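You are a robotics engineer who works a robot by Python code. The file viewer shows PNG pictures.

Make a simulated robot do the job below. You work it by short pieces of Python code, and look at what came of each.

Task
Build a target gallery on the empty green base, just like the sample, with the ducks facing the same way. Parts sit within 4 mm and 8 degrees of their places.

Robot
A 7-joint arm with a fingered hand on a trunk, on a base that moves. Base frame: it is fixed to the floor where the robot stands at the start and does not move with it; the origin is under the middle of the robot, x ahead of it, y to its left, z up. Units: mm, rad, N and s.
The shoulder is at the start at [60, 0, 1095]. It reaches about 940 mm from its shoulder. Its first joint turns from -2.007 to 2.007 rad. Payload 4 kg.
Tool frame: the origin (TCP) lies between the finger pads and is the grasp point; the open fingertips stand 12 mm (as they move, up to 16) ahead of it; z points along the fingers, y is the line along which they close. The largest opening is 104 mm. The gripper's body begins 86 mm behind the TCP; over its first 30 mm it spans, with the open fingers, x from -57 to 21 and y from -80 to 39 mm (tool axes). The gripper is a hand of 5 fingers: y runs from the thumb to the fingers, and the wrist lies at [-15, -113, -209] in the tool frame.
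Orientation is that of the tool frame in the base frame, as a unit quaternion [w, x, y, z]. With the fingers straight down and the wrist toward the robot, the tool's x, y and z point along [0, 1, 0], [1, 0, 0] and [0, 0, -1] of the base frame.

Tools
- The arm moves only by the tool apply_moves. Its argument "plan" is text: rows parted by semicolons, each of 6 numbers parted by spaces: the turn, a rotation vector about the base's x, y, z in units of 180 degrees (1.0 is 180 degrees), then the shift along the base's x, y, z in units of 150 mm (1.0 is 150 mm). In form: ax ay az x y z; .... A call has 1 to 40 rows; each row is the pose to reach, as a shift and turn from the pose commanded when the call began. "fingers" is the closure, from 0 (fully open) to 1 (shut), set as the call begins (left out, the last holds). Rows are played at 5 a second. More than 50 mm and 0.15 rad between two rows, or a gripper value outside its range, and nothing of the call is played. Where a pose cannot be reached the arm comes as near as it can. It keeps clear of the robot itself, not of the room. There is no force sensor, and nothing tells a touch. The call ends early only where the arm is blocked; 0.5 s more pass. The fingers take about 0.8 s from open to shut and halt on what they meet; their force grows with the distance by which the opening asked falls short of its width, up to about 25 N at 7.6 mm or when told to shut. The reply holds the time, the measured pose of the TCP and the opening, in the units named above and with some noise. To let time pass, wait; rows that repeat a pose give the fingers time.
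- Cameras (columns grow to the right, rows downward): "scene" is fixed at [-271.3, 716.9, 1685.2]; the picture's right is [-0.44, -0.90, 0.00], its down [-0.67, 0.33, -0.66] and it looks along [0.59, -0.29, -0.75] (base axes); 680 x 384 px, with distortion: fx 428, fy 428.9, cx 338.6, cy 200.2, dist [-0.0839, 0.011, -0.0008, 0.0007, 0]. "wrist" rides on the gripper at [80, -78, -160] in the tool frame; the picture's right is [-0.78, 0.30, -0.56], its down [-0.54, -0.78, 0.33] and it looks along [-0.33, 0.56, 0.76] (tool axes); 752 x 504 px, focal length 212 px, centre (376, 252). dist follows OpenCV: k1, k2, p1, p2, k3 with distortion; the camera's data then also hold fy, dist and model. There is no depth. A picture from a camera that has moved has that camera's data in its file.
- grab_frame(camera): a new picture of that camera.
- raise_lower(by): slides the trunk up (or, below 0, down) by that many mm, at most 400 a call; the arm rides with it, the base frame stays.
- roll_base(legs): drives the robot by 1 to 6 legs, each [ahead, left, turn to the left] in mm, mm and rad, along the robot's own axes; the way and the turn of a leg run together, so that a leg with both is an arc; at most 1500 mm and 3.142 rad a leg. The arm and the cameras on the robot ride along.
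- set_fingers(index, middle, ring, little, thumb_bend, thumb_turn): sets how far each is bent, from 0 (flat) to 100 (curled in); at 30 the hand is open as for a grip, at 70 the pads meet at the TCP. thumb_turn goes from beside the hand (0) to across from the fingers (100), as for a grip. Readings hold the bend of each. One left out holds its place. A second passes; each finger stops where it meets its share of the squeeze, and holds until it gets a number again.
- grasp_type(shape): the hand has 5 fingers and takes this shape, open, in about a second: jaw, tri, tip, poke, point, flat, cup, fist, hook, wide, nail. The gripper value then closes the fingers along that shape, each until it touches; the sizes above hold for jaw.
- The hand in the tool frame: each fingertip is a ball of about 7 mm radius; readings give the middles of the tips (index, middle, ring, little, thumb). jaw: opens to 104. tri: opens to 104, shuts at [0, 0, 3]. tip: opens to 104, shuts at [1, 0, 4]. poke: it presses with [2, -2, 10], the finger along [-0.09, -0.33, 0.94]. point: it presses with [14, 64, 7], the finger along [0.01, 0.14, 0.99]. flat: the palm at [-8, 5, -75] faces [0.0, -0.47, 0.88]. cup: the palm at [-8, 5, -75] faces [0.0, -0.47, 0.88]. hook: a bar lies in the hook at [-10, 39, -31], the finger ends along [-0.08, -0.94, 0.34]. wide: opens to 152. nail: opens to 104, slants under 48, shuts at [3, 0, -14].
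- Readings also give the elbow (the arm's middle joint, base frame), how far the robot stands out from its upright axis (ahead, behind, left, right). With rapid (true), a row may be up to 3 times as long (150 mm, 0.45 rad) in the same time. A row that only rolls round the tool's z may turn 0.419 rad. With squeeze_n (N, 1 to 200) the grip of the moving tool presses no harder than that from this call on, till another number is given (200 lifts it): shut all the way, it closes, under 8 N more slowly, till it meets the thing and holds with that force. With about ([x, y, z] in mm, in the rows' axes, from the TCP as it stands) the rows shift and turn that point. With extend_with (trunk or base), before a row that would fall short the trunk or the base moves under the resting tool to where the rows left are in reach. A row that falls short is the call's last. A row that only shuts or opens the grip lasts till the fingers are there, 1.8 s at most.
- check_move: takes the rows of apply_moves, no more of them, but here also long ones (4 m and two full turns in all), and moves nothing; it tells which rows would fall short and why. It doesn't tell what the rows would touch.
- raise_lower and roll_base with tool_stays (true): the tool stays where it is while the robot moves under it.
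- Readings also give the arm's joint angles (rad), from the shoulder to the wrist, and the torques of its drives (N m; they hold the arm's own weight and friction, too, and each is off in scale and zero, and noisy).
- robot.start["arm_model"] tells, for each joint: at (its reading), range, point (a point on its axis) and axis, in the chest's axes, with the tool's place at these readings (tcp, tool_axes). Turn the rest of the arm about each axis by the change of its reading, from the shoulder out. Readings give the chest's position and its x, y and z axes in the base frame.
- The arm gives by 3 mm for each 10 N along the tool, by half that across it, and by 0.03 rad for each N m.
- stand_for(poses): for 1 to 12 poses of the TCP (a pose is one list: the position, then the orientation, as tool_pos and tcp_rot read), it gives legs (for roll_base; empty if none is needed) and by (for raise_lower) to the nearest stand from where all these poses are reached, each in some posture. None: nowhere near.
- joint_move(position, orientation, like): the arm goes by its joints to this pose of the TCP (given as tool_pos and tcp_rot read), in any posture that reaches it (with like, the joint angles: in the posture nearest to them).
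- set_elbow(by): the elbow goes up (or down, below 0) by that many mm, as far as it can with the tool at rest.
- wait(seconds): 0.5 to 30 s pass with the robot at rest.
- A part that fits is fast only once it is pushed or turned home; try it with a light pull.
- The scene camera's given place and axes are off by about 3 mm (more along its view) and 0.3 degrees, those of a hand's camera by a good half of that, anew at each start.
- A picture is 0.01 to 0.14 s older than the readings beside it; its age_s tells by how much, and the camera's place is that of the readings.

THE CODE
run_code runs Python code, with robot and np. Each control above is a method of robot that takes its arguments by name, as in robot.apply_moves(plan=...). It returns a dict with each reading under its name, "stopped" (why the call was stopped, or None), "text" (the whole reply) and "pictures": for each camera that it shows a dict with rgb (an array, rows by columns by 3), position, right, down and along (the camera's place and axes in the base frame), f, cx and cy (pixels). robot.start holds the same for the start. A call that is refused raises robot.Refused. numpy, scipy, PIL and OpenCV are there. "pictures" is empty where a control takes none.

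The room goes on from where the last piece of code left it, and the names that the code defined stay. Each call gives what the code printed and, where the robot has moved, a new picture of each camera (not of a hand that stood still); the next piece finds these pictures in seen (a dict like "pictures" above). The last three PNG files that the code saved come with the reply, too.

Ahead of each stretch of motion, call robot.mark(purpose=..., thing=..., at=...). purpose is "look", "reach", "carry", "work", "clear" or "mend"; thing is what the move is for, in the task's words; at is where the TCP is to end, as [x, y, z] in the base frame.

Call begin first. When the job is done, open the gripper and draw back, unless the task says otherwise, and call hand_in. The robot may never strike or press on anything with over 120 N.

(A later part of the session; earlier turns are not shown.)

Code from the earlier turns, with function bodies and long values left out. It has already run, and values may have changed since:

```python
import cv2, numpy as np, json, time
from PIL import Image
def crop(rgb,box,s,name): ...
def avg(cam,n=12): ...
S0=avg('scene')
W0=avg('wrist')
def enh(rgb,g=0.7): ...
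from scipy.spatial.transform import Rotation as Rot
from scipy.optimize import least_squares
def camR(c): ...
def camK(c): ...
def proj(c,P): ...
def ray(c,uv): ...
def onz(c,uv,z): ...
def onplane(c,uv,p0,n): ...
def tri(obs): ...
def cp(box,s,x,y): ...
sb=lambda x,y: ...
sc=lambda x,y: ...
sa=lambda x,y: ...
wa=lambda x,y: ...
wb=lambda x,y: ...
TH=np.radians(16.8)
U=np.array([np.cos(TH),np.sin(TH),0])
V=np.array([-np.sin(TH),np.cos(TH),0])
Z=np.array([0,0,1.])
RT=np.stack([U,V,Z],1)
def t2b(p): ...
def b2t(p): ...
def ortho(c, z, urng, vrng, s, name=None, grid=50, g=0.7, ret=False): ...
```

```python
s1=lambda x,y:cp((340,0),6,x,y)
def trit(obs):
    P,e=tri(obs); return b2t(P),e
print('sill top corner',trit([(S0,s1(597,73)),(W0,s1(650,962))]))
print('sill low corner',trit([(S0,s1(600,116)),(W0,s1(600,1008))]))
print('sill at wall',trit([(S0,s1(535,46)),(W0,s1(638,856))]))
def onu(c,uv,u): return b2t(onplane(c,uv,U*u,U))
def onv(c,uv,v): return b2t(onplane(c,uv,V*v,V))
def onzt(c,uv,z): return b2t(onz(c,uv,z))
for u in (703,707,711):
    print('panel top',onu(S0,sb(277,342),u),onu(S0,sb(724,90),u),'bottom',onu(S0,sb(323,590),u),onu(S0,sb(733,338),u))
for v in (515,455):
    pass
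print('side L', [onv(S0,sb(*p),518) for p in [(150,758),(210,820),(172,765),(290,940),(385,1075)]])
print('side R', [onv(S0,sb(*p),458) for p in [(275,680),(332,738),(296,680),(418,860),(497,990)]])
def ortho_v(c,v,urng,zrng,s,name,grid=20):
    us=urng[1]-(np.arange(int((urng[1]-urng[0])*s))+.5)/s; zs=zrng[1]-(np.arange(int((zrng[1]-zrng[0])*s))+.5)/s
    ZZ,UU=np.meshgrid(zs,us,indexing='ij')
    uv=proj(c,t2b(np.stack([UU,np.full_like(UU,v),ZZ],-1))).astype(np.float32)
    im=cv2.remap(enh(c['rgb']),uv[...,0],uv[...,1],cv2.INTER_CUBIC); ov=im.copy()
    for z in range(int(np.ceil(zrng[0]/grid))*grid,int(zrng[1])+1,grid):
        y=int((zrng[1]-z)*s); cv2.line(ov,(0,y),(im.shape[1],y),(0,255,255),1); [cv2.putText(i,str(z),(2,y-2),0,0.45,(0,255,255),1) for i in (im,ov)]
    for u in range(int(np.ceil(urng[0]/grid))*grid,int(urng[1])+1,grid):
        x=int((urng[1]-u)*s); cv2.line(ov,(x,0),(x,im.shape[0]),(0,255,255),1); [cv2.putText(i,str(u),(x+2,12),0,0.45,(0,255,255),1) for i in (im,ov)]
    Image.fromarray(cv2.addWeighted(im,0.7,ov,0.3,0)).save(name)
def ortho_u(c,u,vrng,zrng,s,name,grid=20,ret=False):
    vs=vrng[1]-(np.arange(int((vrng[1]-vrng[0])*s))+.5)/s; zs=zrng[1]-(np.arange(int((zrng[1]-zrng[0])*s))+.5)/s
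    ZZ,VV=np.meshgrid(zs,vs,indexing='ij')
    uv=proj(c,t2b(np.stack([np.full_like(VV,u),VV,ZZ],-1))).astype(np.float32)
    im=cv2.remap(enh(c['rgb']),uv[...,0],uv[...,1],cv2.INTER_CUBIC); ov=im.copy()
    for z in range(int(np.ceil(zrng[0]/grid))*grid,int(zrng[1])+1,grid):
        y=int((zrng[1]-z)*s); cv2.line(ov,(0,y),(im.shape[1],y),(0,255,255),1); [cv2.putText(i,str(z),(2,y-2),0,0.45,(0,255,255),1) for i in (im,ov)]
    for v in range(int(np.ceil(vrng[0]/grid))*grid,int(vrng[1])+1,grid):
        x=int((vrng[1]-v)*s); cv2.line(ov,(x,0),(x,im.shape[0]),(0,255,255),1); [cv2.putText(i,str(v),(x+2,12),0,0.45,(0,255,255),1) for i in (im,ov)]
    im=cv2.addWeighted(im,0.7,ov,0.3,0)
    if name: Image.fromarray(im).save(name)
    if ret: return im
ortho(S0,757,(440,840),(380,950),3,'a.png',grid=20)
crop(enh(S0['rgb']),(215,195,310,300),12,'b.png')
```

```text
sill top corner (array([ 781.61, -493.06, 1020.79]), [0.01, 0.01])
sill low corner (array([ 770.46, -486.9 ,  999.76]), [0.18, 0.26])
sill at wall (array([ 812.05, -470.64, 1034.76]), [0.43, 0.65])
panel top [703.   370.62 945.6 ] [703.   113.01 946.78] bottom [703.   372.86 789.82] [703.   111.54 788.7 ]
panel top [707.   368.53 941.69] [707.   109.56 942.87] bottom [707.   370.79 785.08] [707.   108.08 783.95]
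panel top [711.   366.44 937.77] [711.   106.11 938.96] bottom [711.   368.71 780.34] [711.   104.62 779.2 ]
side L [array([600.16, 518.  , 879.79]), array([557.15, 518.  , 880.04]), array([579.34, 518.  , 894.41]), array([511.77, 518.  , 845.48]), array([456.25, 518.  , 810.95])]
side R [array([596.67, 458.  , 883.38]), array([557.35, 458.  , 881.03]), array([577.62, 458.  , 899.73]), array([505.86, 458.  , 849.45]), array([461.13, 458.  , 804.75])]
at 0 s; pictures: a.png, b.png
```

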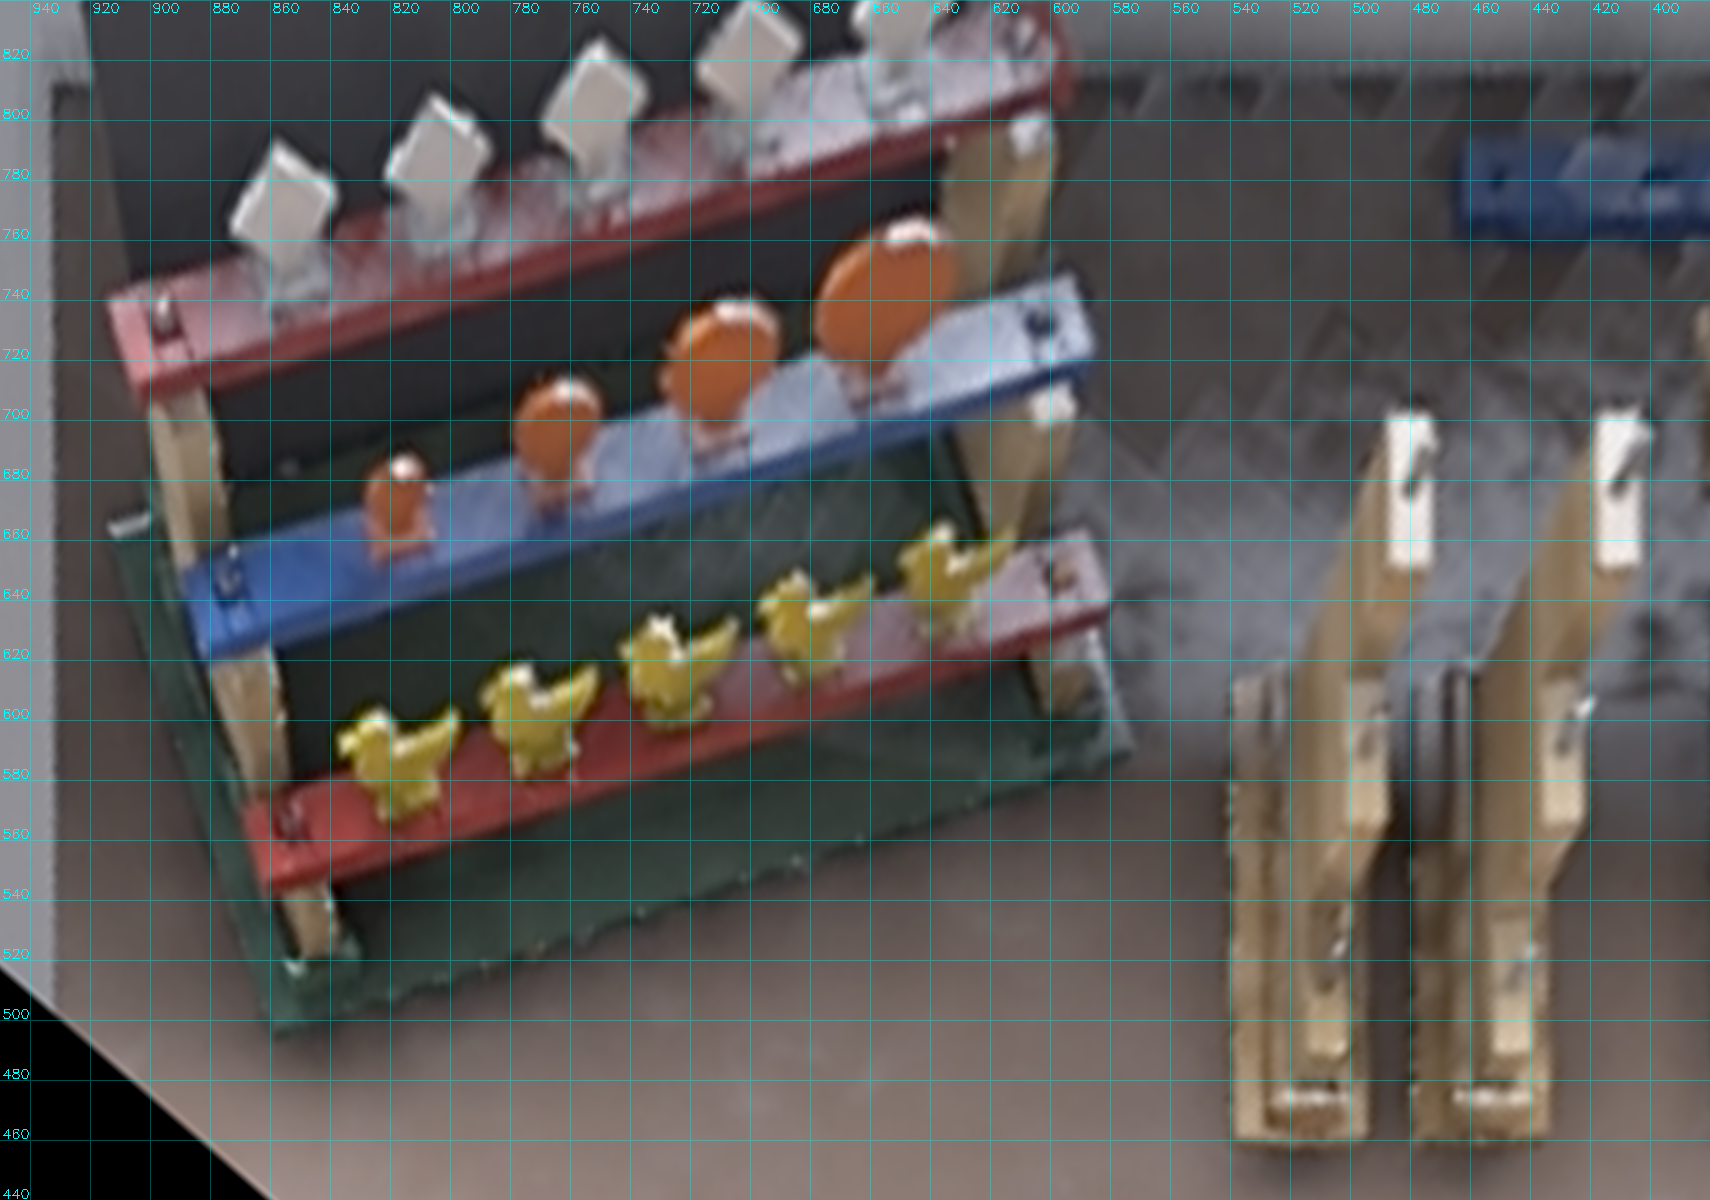

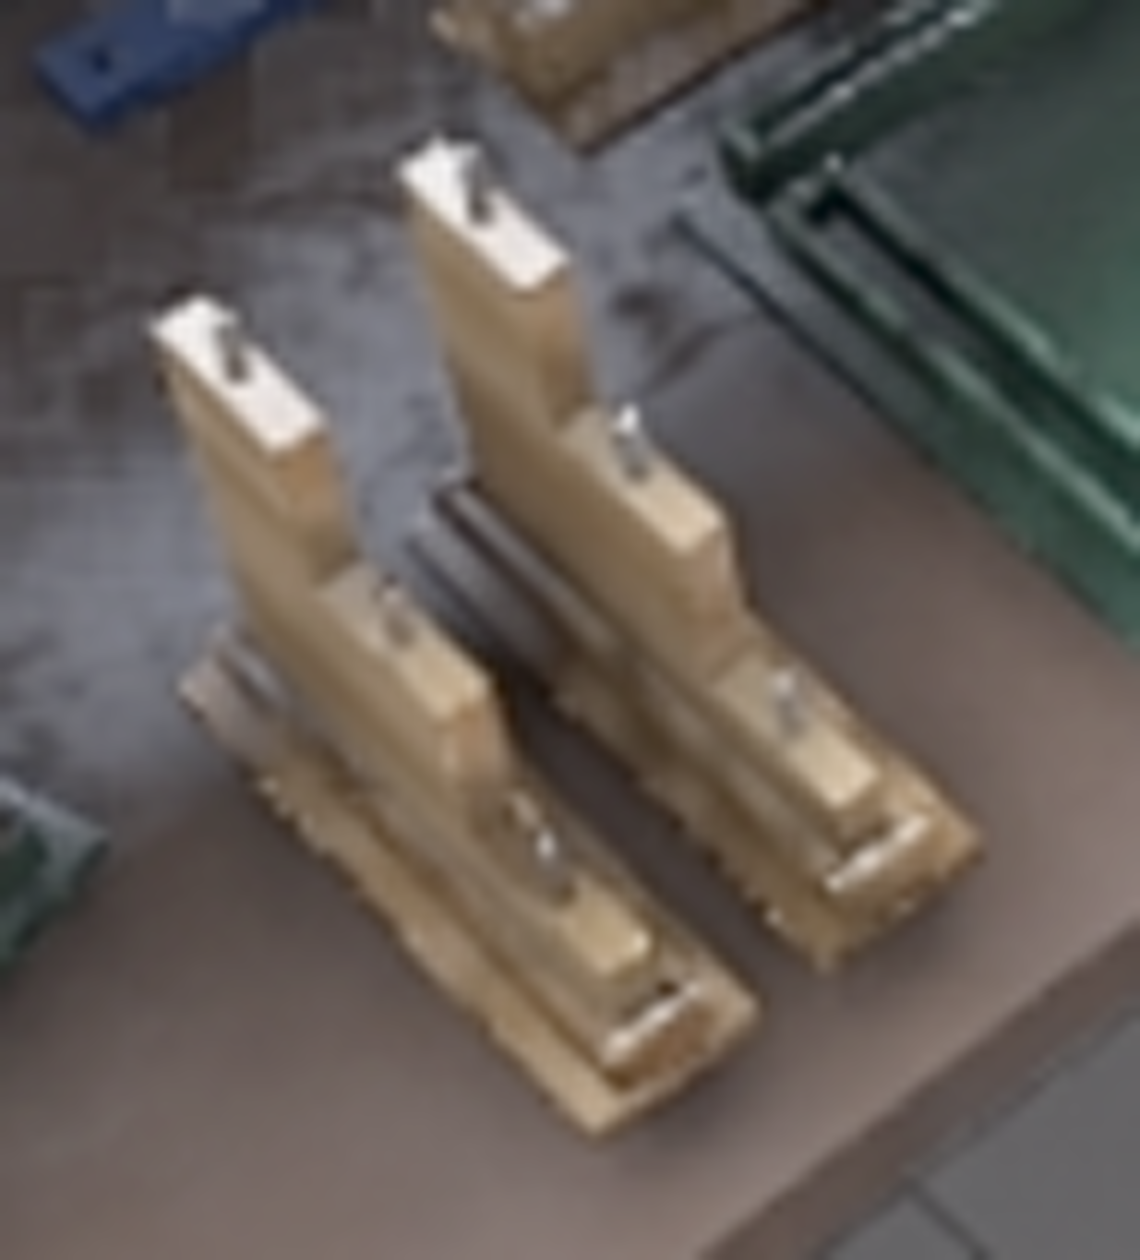

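```python
for i in range(4):
    r=robot.grab_frame(camera='wrist'); p=r['pictures']['wrist']; print({k:r[k] for k in r if k not in('pictures','text')} if i==0 else (r.get('tool_pos'),r.get('tcp_rot')),p['position'],p['along'].tolist())
print(r['text'])
AM=robot.start['arm_model']; Q0=np.array(AM['at']); QR=np.array(AM['range']); AP=np.array(AM['point']); AA=np.array(AM['axis']); AA/=np.linalg.norm(AA,axis=1)[:,None]
def fk(q):
    R=np.eye(3);t=np.zeros(3);pts=[]
    for i in range(7):
        pts.append(R@AP[i]+t)
        Ri=Rot.from_rotvec(AA[i]*(q[i]-Q0[i])).as_matrix(); ti=AP[i]-Ri@AP[i]
        t=R@ti+t; R=R@Ri
    return R@np.array(AM['tcp'])+t, R@np.array(AM['tool_axes']).T, np.array(pts)
def Rtool(yaw=0,pitch=0,roll=0):
    # table axes. yaw 0: tool y along +u. pitch>0: wrist leans toward the thumb side ; roll>0: wrist leans toward tool +x
    R0=np.array([[0,1,0],[1,0,0],[0,0,-1.]]).T
    return Rot.from_euler('z',yaw,degrees=True).as_matrix()@R0@Rot.from_euler('x',-pitch,degrees=True).as_matrix()@Rot.from_euler('y',-roll,degrees=True).as_matrix()
def ik(P,R,chest,q0):
    def f(q):
        p,r,pts=fk(q); return np.r_[(p+chest-P),200*Rot.from_matrix(r@R.T).as_rotvec(),0.3*(q-q0)]
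    s=least_squares(f,np.clip(q0,QR[:,0]+.01,QR[:,1]-.01),bounds=(QR[:,0],QR[:,1]))
    return s.x,np.linalg.norm(s.fun[:6]),fk(s.x)[2][3]+chest
print(Rtool(0,10,0)@[0,0,-100],Rtool(0,0,10)@[0,0,-100])
tests={'sideL':([595,518,860],90),'sideL up':([595,518,1010],90),'slotR':([605,98,860],90),'red1':([607,-400,758],-90),'red2':([780,10,758],0),'blue':([775,450,758],0),'rackN1':([480,36,805],0),'rackN7':([480,-300,805],0),'rackF7':([556,-300,805],0),
'duck180a':([556,-80,805],180),'duck180b':([480,-190,805],180),'place180':([510,228,830],180),'panel':([708,240,980],0),'top':([605,320,915],0),'low':([510,320,830],0)}
for chest in ([70,130,1095],[70,130,1200],[20,100,1150]):
    print(chest)
    for n,(P,y) in tests.items():
        best=min((ik(np.array(P,float),Rtool(y),np.array(chest,float),Q0+np.r_[-0.6,0.3,0,0,d,0,e]) for d,e in((0,0),(1,1.5),(-1,-1.5))),key=lambda t:round(t[1],0))
        print(' ',n,best[0],round(best[1],1),best[2].round())
```

```text
{'stopped': None, 'taken': ''} [ 372.2  -55.9 1245.2] [0.5553, -0.3338, -0.7617]
(None, None) [ 372.2  -55.9 1245.2] [0.5553, -0.3338, -0.7617]
(None, None) [ 372.2  -55.9 1245.2] [0.5553, -0.3338, -0.7617]
(None, None) [ 372.2  -55.9 1245.2] [0.5553, -0.3338, -0.7617]
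taken
[-17.36   0.    98.48] [ 0.   17.36 98.48]
[70, 130, 1095]
  sideL [ 0.09  1.36  1.2   1.32 -0.87  0.72 -0.65] 0.0 [ 470.  100. 1169.]
  sideL up [ 0.11  1.14  1.34  1.25 -0.73  0.95 -0.62] 0.0 [ 445.   97. 1242.]
  slotR [ 1.01  1.41  1.32  1.5  -0.74  1.12 -1.35] 0.0 [ 313. -163. 1151.]
  red1 [ 0.92  1.38  0.45  0.87 -1.35  0.81  1.58] 0.0 [ 337. -144. 1160.]
  red2 [ 0.44  1.21  0.34  1.25 -0.58  0.12  0.14] 0.0 [ 425.  -11. 1220.]
  blue [-0.18  1.46  0.81  0.93 -1.69  0.78  1.36] 0.0 [ 471.  194. 1135.]
  rackN1 [ 0.95  0.8   0.54  2.34  0.01 -0.46 -0.67] 0.0 [ 275.  -76. 1338.]
  rackN7 [ 1.72  1.33  1.04  1.51 -0.8   0.51 -0.7 ] 0.0 [  78. -206. 1180.]
  rackF7 [ 1.52  1.36  1.03  1.33 -0.8   0.53 -0.62] 0.0 [ 146. -212. 1168.]
  duck180a [ 0.86  1.41  1.06  1.19 -1.08  1.8  -2.94] 0.0 [ 354. -132. 1151.]
  duck180b [ 0.71  1.09  0.22  1.28 -0.52  1.41  2.84] 0.0 [ 364.  -73. 1258.]
  place180 [ 0.49  1.45  1.27  1.51 -0.9   1.67 -2.22] 0.0 [ 435.  -35. 1139.]
  panel [ 0.46  0.8   0.99  1.62 -1.37  0.72  1.11] 0.0 [ 355.   18. 1338.]
  top [ 0.42  0.98  1.19  1.91 -1.82  0.99  1.65] 0.0 [ 395.   13. 1291.]
  low [ 0.44  1.33  1.24  2.18 -2.22  1.32  1.92] 0.0 [ 438.  -14. 1177.]
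[70, 130, 1200]
  sideL [ 0.05  1.54  1.12  1.25 -0.94  0.6  -0.72] 0.0 [ 479.  112. 1210.]
  sideL up [ 0.1   1.29  1.24  1.32 -0.83  0.78 -0.64] 0.0 [ 464.   97. 1299.]
  slotR [ 0.97  1.58  1.19  1.43 -0.83  1.   -1.45] 0.0 [ 328. -158. 1198.]
  red1 [ 0.87  1.64  0.42  0.64 -1.38  0.75  1.6 ] 0.0 [ 354. -137. 1176.]
  red2 [ 0.4   1.45  0.27  1.08 -0.4   0.02 -0.05] 0.0 [ 450.   -5. 1242.]
  blue [-0.14  1.89  1.38  0.71  0.84 -0.89 -1.9 ] 0.0 [ 459.  178. 1091.]
  rackN1 [ 0.94  1.21  0.46  2.19 -0.07 -0.67 -0.8 ] 0.0 [ 322. -134. 1325.]
  rackN7 [ 1.67  1.54  0.95  1.39 -0.86  0.4  -0.78] 0.0 [  95. -218. 1212.]
  rackF7 [ 1.48  1.57  0.97  1.21 -0.85  0.44 -0.71] 0.0 [ 162. -218. 1200.]
  duck180a [ 0.79  1.58  0.93  1.06 -1.12  1.66 -2.99] 0.0 [ 376. -118. 1197.]
  duck180b [ 0.63  1.32  0.09  1.16 -0.45  1.27  2.82] 0.0 [ 402.  -70. 1288.]
  place180 [ 0.43  1.59  1.11  1.42 -0.99  1.52 -2.3 ] 0.0 [ 447.  -17. 1194.]
  panel [-0.32  0.78 -0.16  1.65 -0.34  0.1   0.57] 0.0 [ 362.  207. 1450.]
  top [ 0.43  1.39  1.2   1.89 -2.22  1.16  1.71] 0.0 [ 443.  -13. 1263.]
  low [ 0.1   1.24  0.72  2.07  0.74 -1.03 -0.77] 0.0 [ 459.   96. 1313.]
[20, 100, 1150]
  sideL [-0.06  1.53  1.21  0.98 -0.85  0.79 -0.82] 0.0 [ 429.  121. 1165.]
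  sideL up [-0.04  1.3   1.29  0.99 -0.77  0.98 -0.73] 0.0 [ 416.  114. 1245.]
  slotR [ 0.83  1.52  1.26  1.29 -0.77  1.09 -1.39] 0.0 [ 315. -158. 1166.]
  red1 [ 0.79  1.58  0.47  0.61 -1.34  0.86  1.57] 0.0 [ 326. -149. 1148.]
  red2 [ 0.38  1.44  0.44  0.94 -0.83  0.22  0.31] 0.0 [ 402.  -29. 1195.]
  blue [-0.45  1.76  0.75  0.21 -1.31  0.74  0.9 ] 0.0 [ 390.  249. 1085.]
  rackN1 [ 0.74  1.01  0.48  2.17  0.13 -0.56 -0.71] 0.0 [ 299. -100. 1336.]
  rackN7 [ 1.55  1.39  0.93  1.46 -0.85  0.37 -0.59] 0.0 [  86. -244. 1212.]
  rackF7 [ 1.36  1.45  0.95  1.25 -0.84  0.43 -0.54] 0.0 [ 151. -240. 1193.]
  duck180a [ 0.67  1.55  1.01  0.92 -1.09  1.79 -2.99] 0.0 [ 354. -117. 1157.]
  duck180b [ 0.59  1.26  0.19  1.09 -0.47  1.43  2.88] 0.0 [ 356.  -86. 1256.]
  place180 [ 0.32  1.55  1.2   1.22 -0.94  1.67 -2.33] 0.0 [ 412.  -10. 1156.]
  panel [ 0.31  1.01  0.93  1.42 -1.49  0.74  1.15] 0.0 [ 362.    9. 1336.]
  top [-0.78  0.83 -0.43  1.7  -0.18  0.1   0.75] 0.0 [ 262.  282. 1387.]
  low [ 0.35  1.51  1.18  1.95 -2.34  1.28  1.84] 0.0 [ 408.  -19. 1172.]
at 0 s; pictures: none, as the robot has not moved
```

```python
LOG=[]; VIEWS={}
def q2R(q): return Rot.from_quat([q[1],q[2],q[3],q[0]]).as_matrix()
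def R2q(R):
    q=Rot.from_matrix(R).as_quat(); return [q[3],q[0],q[1],q[2]]
def ypr(Rt):
    R0=np.array([[0,1,0],[1,0,0],[0,0,-1.]]).T
    y=np.degrees(np.arctan2(Rt[1,1],Rt[0,1]))
    M=(Rot.from_euler('z',y,degrees=True).as_matrix()@R0).T@Rt
    e=Rot.from_matrix(M).as_euler('XYZ',degrees=True)
    return np.array([y,-e[0],-e[1]])
last=robot.start
def show(r):
    global last
    last=r; LOG.append({k:v for k,v in r.items() if k!='pictures'})
    print('t',r['t'],'stop',r['stopped'],'| tcp(t)',b2t(r['tool_pos']),'ypr',ypr(RT.T@q2R(r['tcp_rot'])),'w',r['grip_width'],'| q',r['joint angles'],'elbow',b2t(r['elbow']).round())
robot.mark(purpose='reach',thing='left stepped side of the gallery',at=t2b([595,518,860]).tolist())
r=robot.roll_base(legs=[[50.4,139.4,float(TH)]]); show(r); print(r['text'])
VIEWS['w1']=avg('wrist'); VIEWS['w1']['r']=LOG[-1]
ortho(VIEWS['w1'],757,(420,860),(-450,600),1.7,'a.png')
```

```text
t 1.8 stop None | tcp(t) [ 520.84   -3.07 1085.5 ] ypr [ 0.45  0.   -0.  ] w 103.9 | q [1.946, 0.417, 1.714, 2.016, -0.374, 0.579, -0.105] elbow [  79.   -3. 1414.]
t: 1.8
tool_pos: [499.5, 147.6, 1085.5]
tcp_rot: [0.0, 0.593, 0.805, 0.0]
grip_width: 103.9
shape: jaw
bend: [30.0, 30.0, 30.0, 30.0, 30.0, 97.0]
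fingertips: [[5.6, 58.0, 2.2], [-11.6, 59.1, 4.9], [-27.8, 59.4, -0.2], [-43.2, 56.6, -19.5], [0.0, -58.8, 1.9]]
joint angles: [1.946, 0.417, 1.714, 2.016, -0.374, 0.579, -0.105]
joint torques: [0.7, -5.32, 2.47, -6.99, 0.0, -0.92, 0.0]
elbow: [76.2, 19.8, 1413.9]
trunk travel left (down, up): [-675.0, 315.0]
robot x, y, heading: [28.5, 144.3, 0.302]
stands out: [527.0, 276.0, 276.0, 276.0]
chest position: [29.2, 142.7, 1094.9]
chest axes: [[0.9549, 0.2969, -0.0006], [-0.2969, 0.9549, -0.0001], [0.0005, 0.0002, 1.0]]
at 2 s; pictures: scene, wrist, a.png
```

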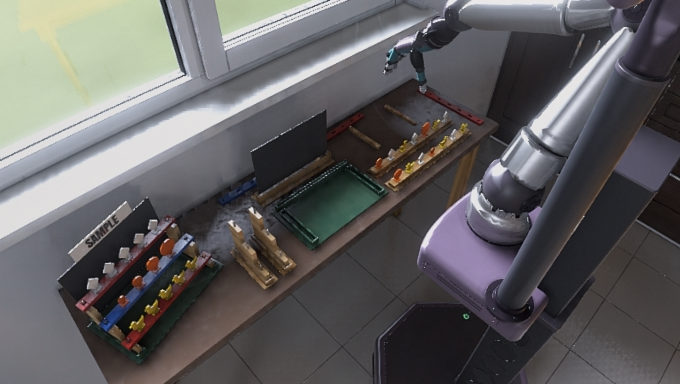

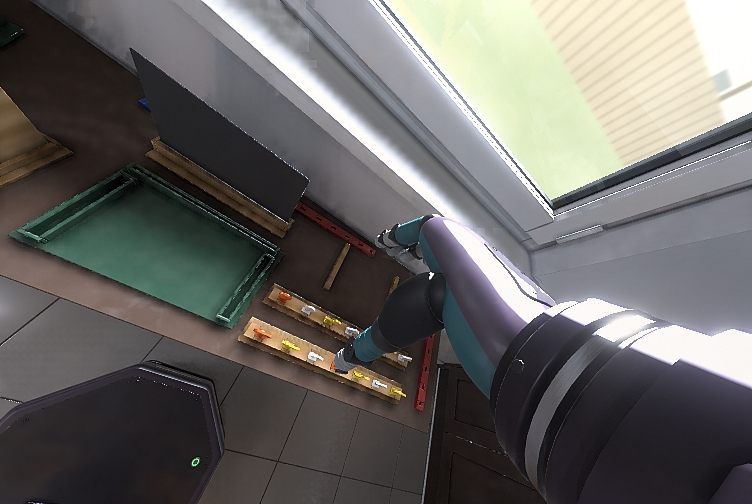

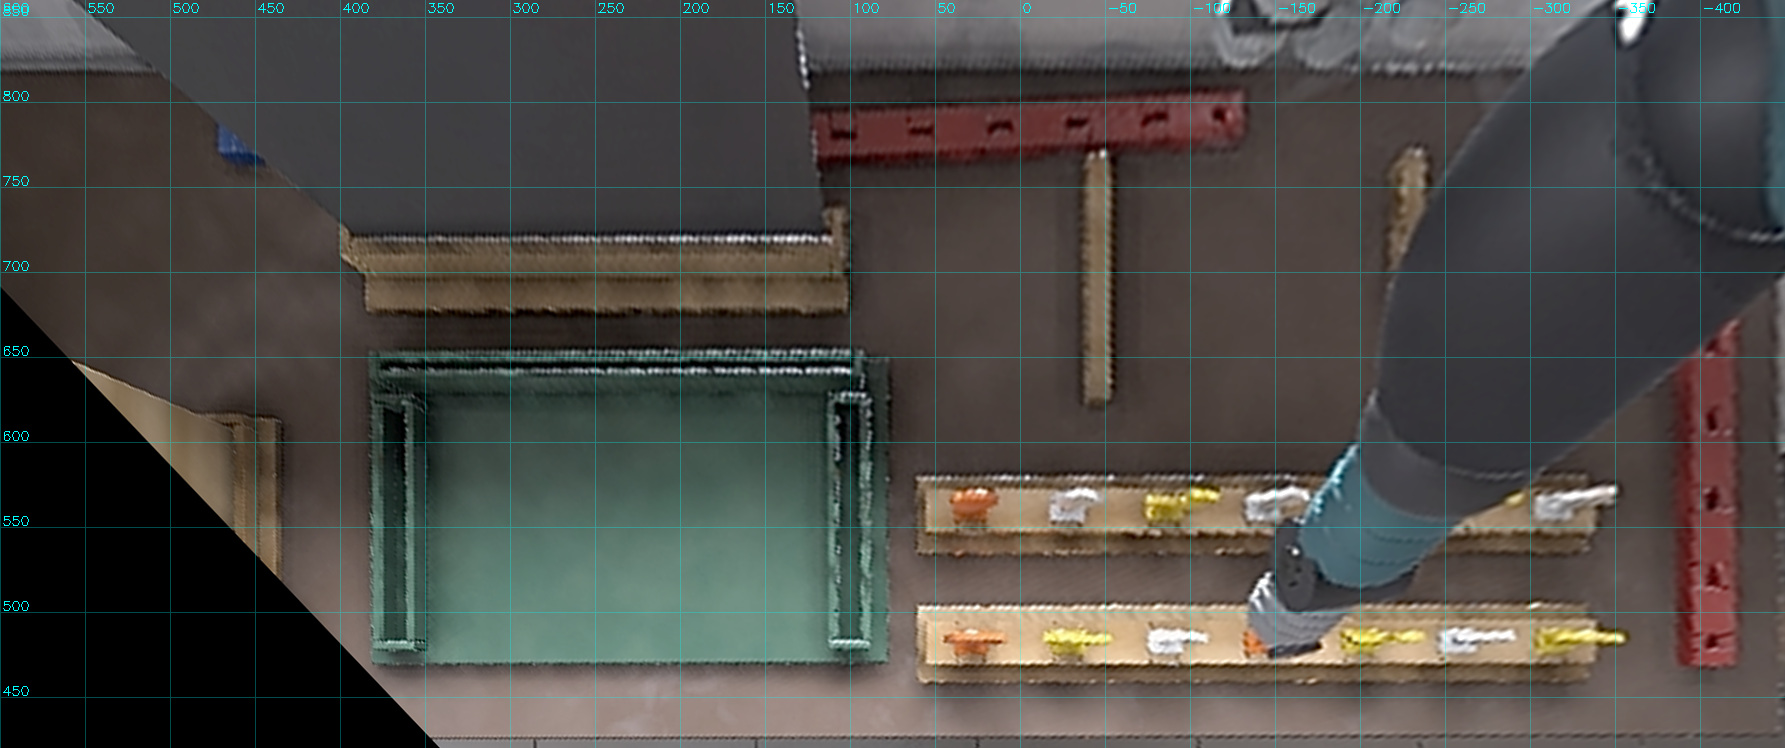

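```python
from scipy.spatial.transform import Slerp
CMD=[b2t(last['tool_pos']),RT.T@q2R(last['tcp_rot'])]
def mkpath(wps,step=40,rstep=0.13,blend=30,ease=True,start=None):
    # wps: list of (P,R or None[,step]) in table axes -> list of poses
    st=start or CMD
    Ps=[np.array(st[0],float)];Rs=[st[1]];steps=[]
    for w in wps:
        Ps.append(np.array(w[0],float)); Rs.append(Rs[-1] if w[1] is None else w[1]); steps.append(w[2] if len(w)>2 else step)
    dP=[];dR=[];sp=[]
    for i in range(len(wps)):
        L=np.linalg.norm(Ps[i+1]-Ps[i]); rv=Rot.from_matrix(Rs[i+1]@Rs[i].T).as_rotvec()
        n=max(int(L/0.5),int(np.linalg.norm(rv)/0.002),2)
        for k in range(n):
            dP.append(Ps[i]+(Ps[i+1]-Ps[i])*k/n); dR.append((i,k/n)); sp.append(steps[i])
    dP.append(Ps[-1]); dR.append((len(wps)-1,1.0)); sp.append(steps[-1])
    dP=np.array(dP); idx=np.cumsum([0]+[sum(1 for a in dR[:-1] if a[0]==i) for i in range(len(wps))])
    out=dP.copy()
    for j in range(1,len(wps)):
        L0=np.linalg.norm(Ps[j]-Ps[j-1]);L1=np.linalg.norm(Ps[j+1]-Ps[j]); b=min(blend,L0*0.45,L1*0.45)
        if b<1: continue
        a=idx[j]-int((idx[j]-idx[j-1])*b/L0); c=idx[j]+int((idx[j+1]-idx[j])*b/L1)
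        t=np.linspace(0,1,c-a+1)[:,None]; out[a:c+1]=(1-t)**2*dP[a]+2*t*(1-t)*Ps[j]+t*t*dP[c]
    rvs=[Rot.from_matrix(Rs[i+1]@Rs[i].T).as_rotvec() for i in range(len(wps))]
    ds=np.linalg.norm(np.diff(out,axis=0),axis=1); da=np.array([np.linalg.norm(rvs[a[0]])/(idx[a[0]+1]-idx[a[0]]) for a in dR[:-1]])
    dt=np.maximum(np.maximum(ds/np.array(sp[:-1]),da/rstep),1e-9); T=np.r_[0,np.cumsum(dt)]; tot=T[-1]
    if ease and tot>2.5:
        n=int(np.ceil(tot+1.0)); w=np.ones(n); w[0]=w[-1]=0.5; ts=np.cumsum(w)/w.sum()*tot
    else:
        n=max(1,int(np.ceil(tot-1e-6))); ts=np.arange(1,n+1)/n*tot
    res=[]
    for t in ts:
        x=np.interp(t,T,np.arange(len(T))); k=min(int(x),len(T)-2); f=x-k
        P=out[k]*(1-f)+out[k+1]*f; i,a=dR[k]; a=a+f/(idx[i+1]-idx[i])
        res.append((P,Rot.from_rotvec(rvs[i]*a).as_matrix()@Rs[i]))
    res[-1]=(Ps[-1],Rs[-1])
    return res
def rows(poses,start=None):
    st=start or CMD
    return '; '.join(' '.join('%.5f'%x for x in np.r_[RT@Rot.from_matrix(R@st[1].T).as_rotvec()/np.pi,t2b(P-st[0])/150]) for P,R in poses)
def play(poses,**kw):
    global CMD
    r=None
    for i in range(0,len(poses),40):
        ch=poses[i:i+40]
        r=robot.apply_moves(plan=rows(ch),**kw); show(r)
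        CMD=[np.array(ch[-1][0]),ch[-1][1]]
        print('   err',b2t(r['tool_pos'])-CMD[0],np.degrees(Rot.from_matrix(RT.T@q2R(r['tcp_rot'])@CMD[1].T).as_rotvec()),'rows',len(ch),'torq',r['joint torques'])
        if r['stopped']: print(r['text']); break
    return r
def go(wps,step=40,rstep=0.13,blend=30,**kw): return play(mkpath(wps,step,rstep,blend),**kw)
def chk(wps,**kw):
    ps=mkpath(wps,**kw); ps=ps[::int(np.ceil(len(ps)/39))]+[ps[-1]]
    print(robot.check_move(plan=rows(ps))['text'])
def snap(name,n=10):
    VIEWS[name]=avg('wrist',n); VIEWS[name]['r']=LOG[-1]; return VIEWS[name]
chk([([555,255,1020],Rtool(45)),([590,518,940],Rtool(90))])
r=robot.grasp_type(shape='tri'); show(r); print(r['fingertips'],r['bend'])
r=go([([555,255,1020],Rtool(45))],fingers=0.6); print(r['fingertips'],r['bend'])
c=snap('w2'); ortho(c,757,(420,860),(-100,700),2.2,'a.png')
```

```text
every row is in reach
fingertips at the last pose, as now bent (base frame): [[391.0, 720.0, 938.0], [407.0, 725.0, 937.0], [424.0, 730.0, 941.0], [439.0, 733.0, 960.0], [431.0, 609.0, 939.0]]
t 2.7 stop None | tcp(t) [ 520.84   -3.07 1085.6 ] ypr [ 0.45  0.   -0.  ] w 102.3 | q [1.946, 0.417, 1.714, 2.016, -0.374, 0.579, -0.105] elbow [  79.   -3. 1414.]
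[[8.0, 57.9, 3.2], [-8.2, 58.8, 3.7], [-24.6, -6.3, -50.3], [-36.6, -8.6, -56.2], [0.0, -58.8, 1.9]] [31.0, 30.0, 92.0, 92.0, 30.0, 97.0]
t 5.5 stop None | tcp(t) [ 551.86  252.58 1018.8 ] ypr [44.96 -0.06 -0.22] w 41.5 | q [0.995, 0.585, 1.358, 2.0, -0.485, 0.463, -0.243] elbow [ 236.  -29. 1387.]
   err [-3.14 -2.42 -1.2 ] [ 0.12  0.2  -0.04] rows 8 torq [0.9, -9.51, 3.8, -5.54, 0.12, -0.79, -0.05]
[[9.0, 28.1, 4.2], [-8.6, 28.5, 3.6], [-25.6, -6.2, -56.3], [-36.7, -7.3, -62.4], [0.3, -29.7, 3.0]] [54.0, 54.0, 95.0, 96.0, 54.0, 100.0]
at 5 s; pictures: scene, wrist, a.png
```

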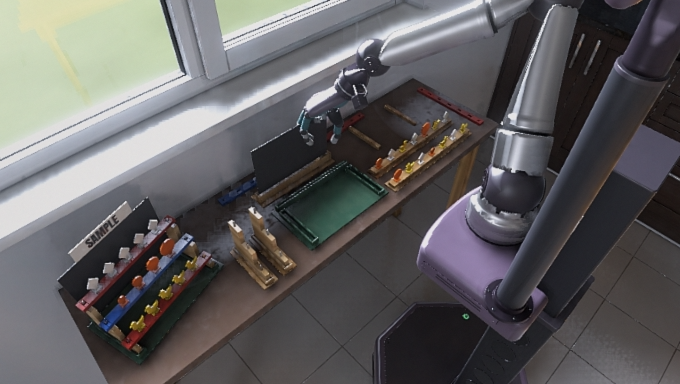

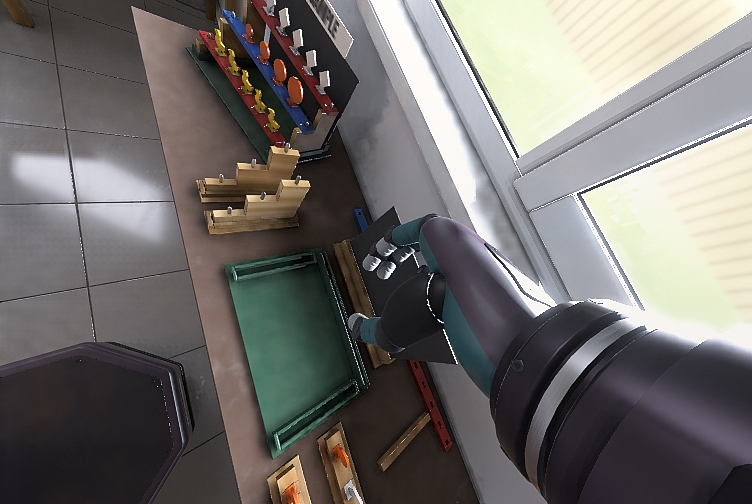

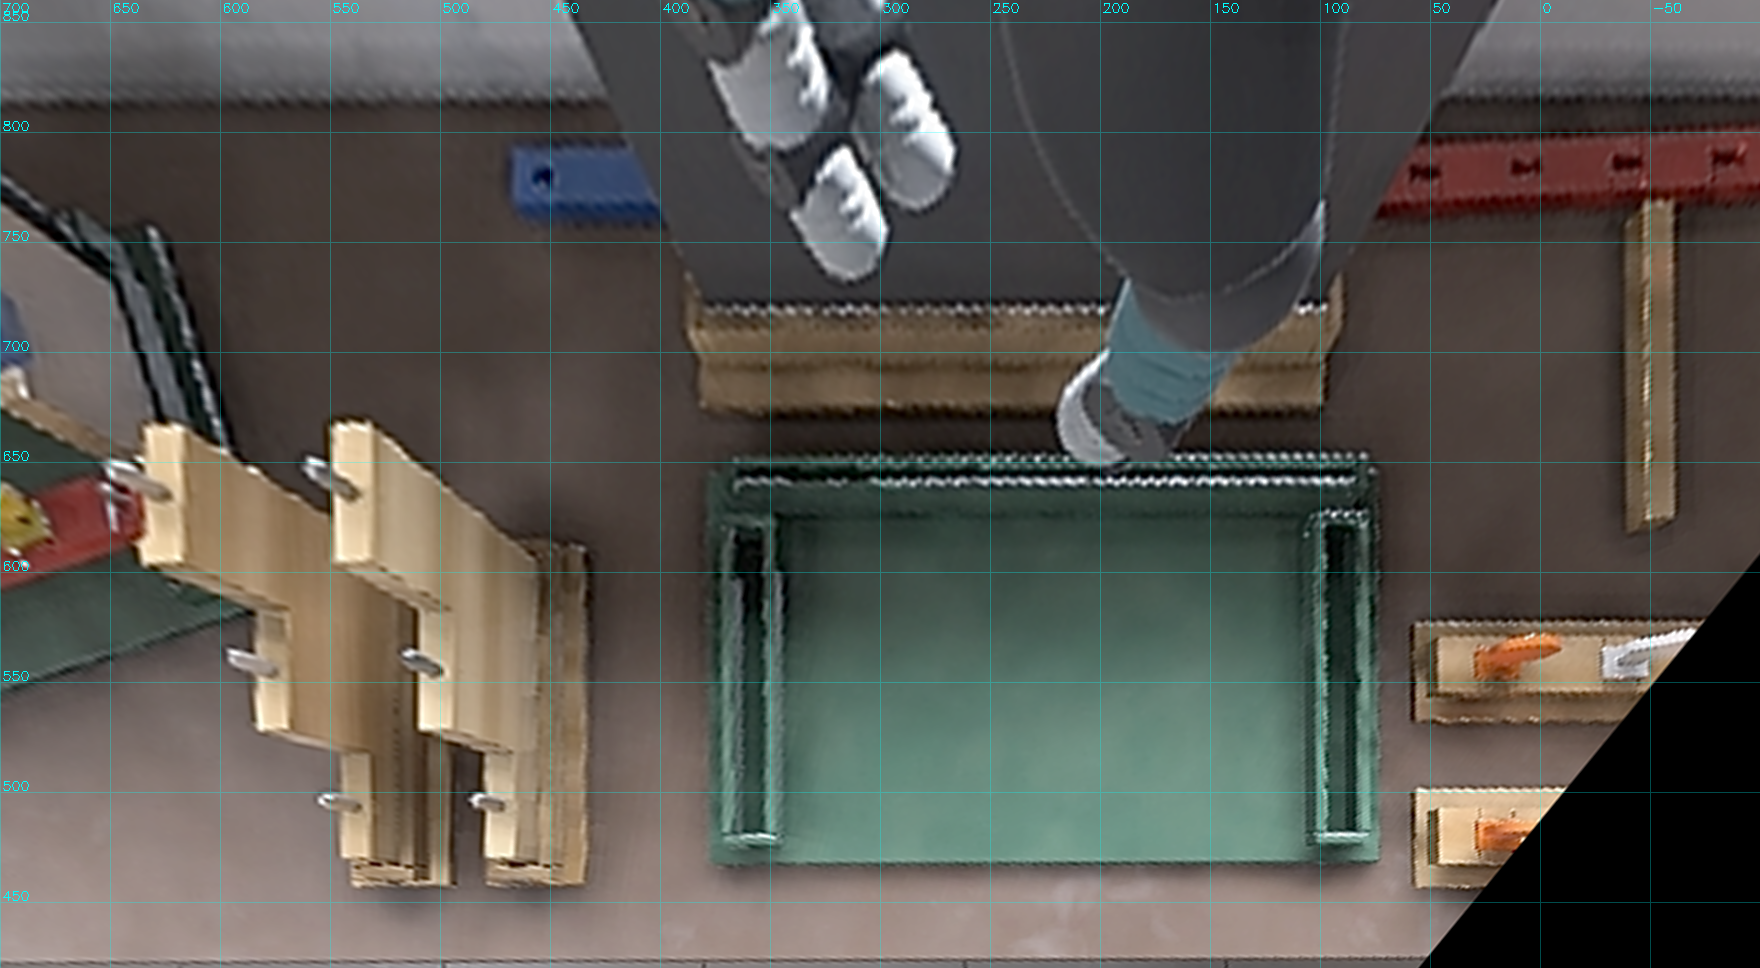

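```python
r=go([([588,470,975],Rtool(85)),([592,517,935],Rtool(90))],fingers=0.68); print(r['fingertips'],r['bend'])
c=snap('w3'); crop(enh(c['rgb']),(180,100,460,420),4,'a.png')
```

```text
t 7.7 stop None | tcp(t) [590.64 518.73 935.9 ] ypr [89.88  0.02 -0.11] w 32.4 | q [0.101, 1.178, 1.197, 1.33, -0.691, 0.778, -0.67] elbow [ 451.  100. 1227.]
   err [-1.36  1.73  0.9 ] [ 0.02  0.11 -0.12] rows 9 torq [0.16, -20.02, 6.15, -3.46, 0.25, -0.77, 0.05]
[[9.3, 23.9, 4.3], [-8.4, 23.3, 4.6], [-25.6, -6.2, -56.3], [-36.3, -7.5, -61.8], [-0.9, -25.1, 3.0]] [57.0, 58.0, 95.0, 96.0, 58.0, 100.0]
at 8 s; pictures: scene, wrist, a.png
```

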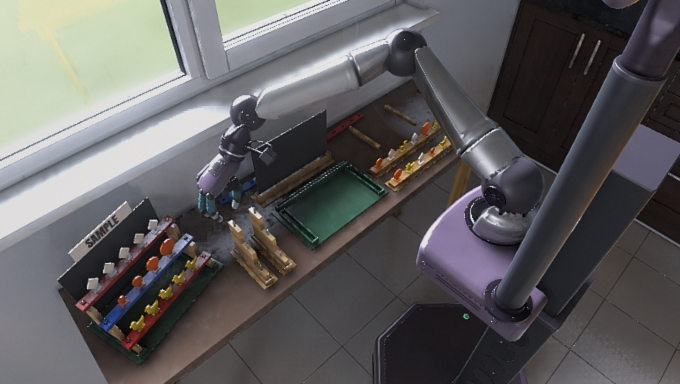

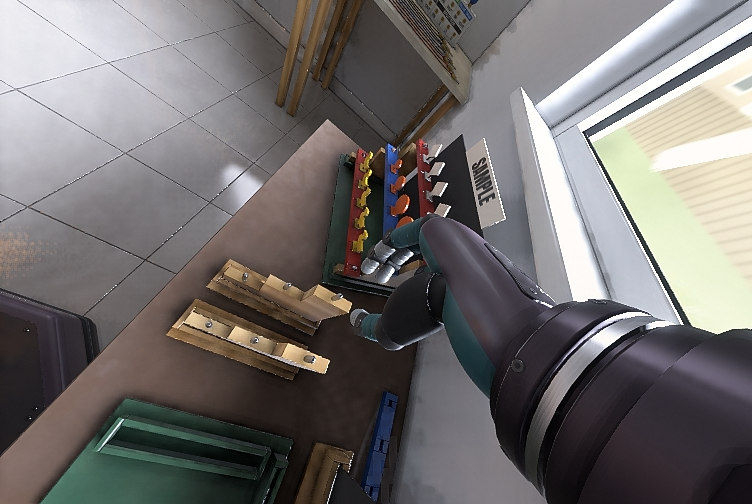

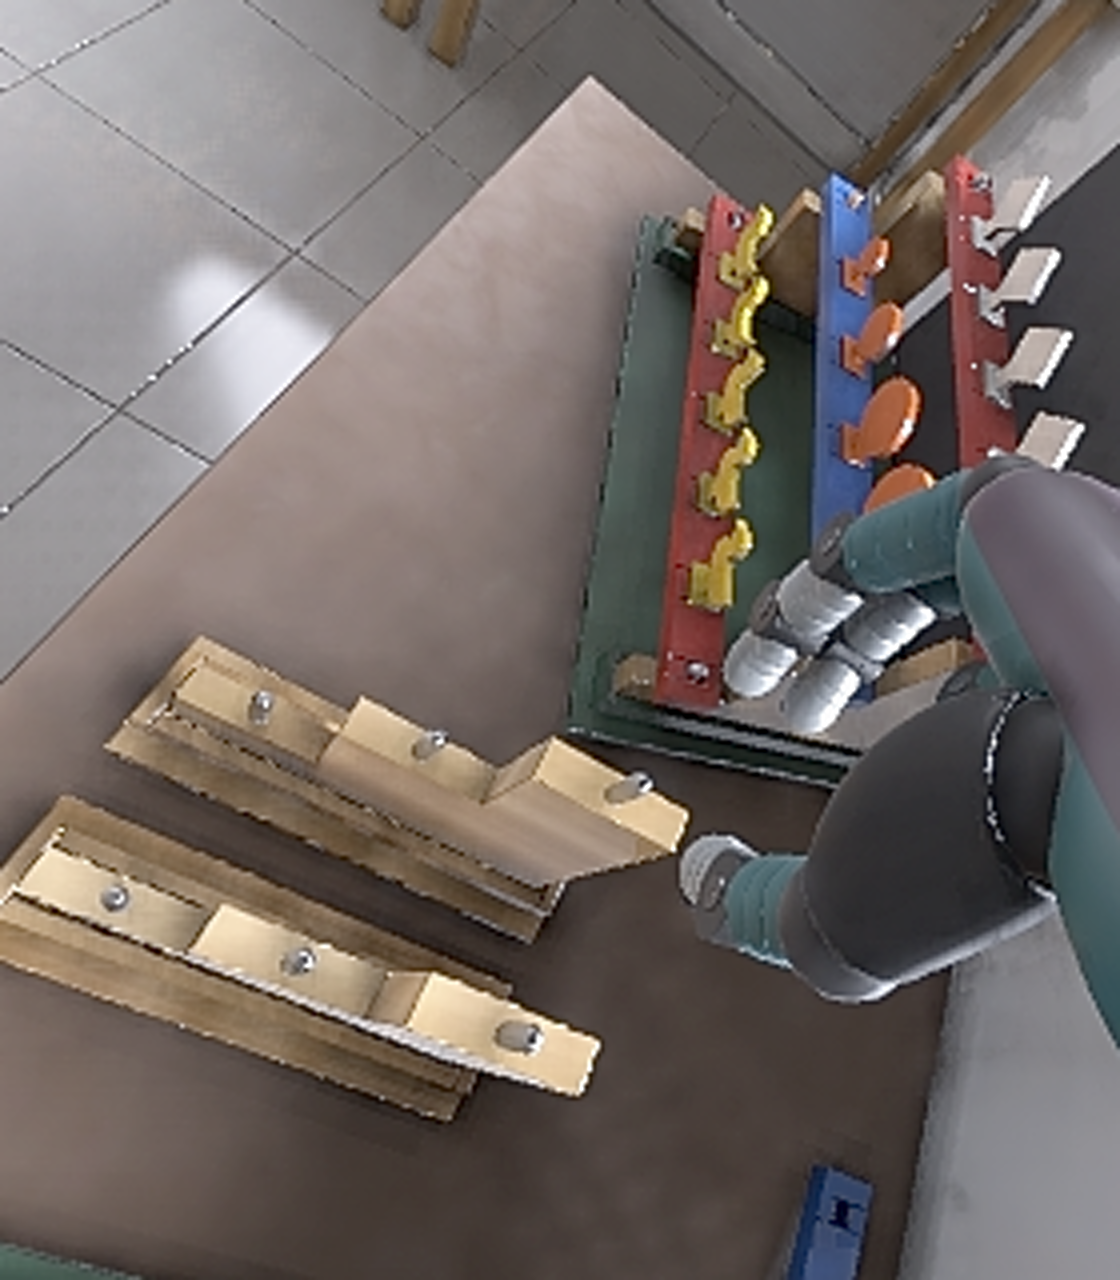

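```python
VIEWS['w0']=W0; W0['r']={k:v for k,v in robot.start.items() if k!='pictures'}
def zoom(c,box,s,name=None,g=0.7,tick=10,segs=None,pts=None,interp=cv2.INTER_CUBIC):
    x0,y0,x1,y1=box
    src=c.get('f32',c['rgb']).astype(np.float32)
    M=np.array([[1/s,0,x0+0.5/s-0.5],[0,1/s,y0+0.5/s-0.5]])
    im=cv2.warpAffine(src,M,(int((x1-x0)*s),int((y1-y0)*s)),flags=interp|cv2.WARP_INVERSE_MAP)
    im=(255*(im.clip(0,255)/255)**g).astype(np.uint8)
    f=lambda uv:tuple(np.round(((np.asarray(uv)-[x0,y0]+0.5)*s-0.5)*16).clip(-1e6,1e6).astype(int).tolist())
    if tick:
        for x in range(int(np.ceil(x0/tick))*tick,x1,tick):
            X=int((x-x0+.5)*s); cv2.line(im,(X,0),(X,6),(0,255,255),1); cv2.putText(im,str(x),(X-12,18),0,0.38,(0,255,255),1)
        for y in range(int(np.ceil(y0/tick))*tick,y1,tick):
            Y=int((y-y0+.5)*s); cv2.line(im,(0,Y),(6,Y),(0,255,255),1); cv2.putText(im,str(y),(8,Y+4),0,0.38,(0,255,255),1)
    for sg in segs or []:
        col=sg[2] if len(sg)>2 else (255,0,255)
        cv2.line(im,f(proj(c,t2b(sg[0]))),f(proj(c,t2b(sg[1]))),col,1,cv2.LINE_AA,4)
    for p in pts or []:
        cv2.circle(im,f(proj(c,t2b(p))),48,(0,255,0),1,cv2.LINE_AA,4)
    if name: Image.fromarray(im).save(name)
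    return im
zoom(VIEWS['w3'],(160,250,365,390),8,'a.png')
zoom(VIEWS['w2'],(185,135,330,290),8,'b.png')
zoom(VIEWS['w3'],(85,385,305,504),8,'c.png',g=0.55);
```

```text
at 8 s; pictures: a.png, b.png, c.png
```

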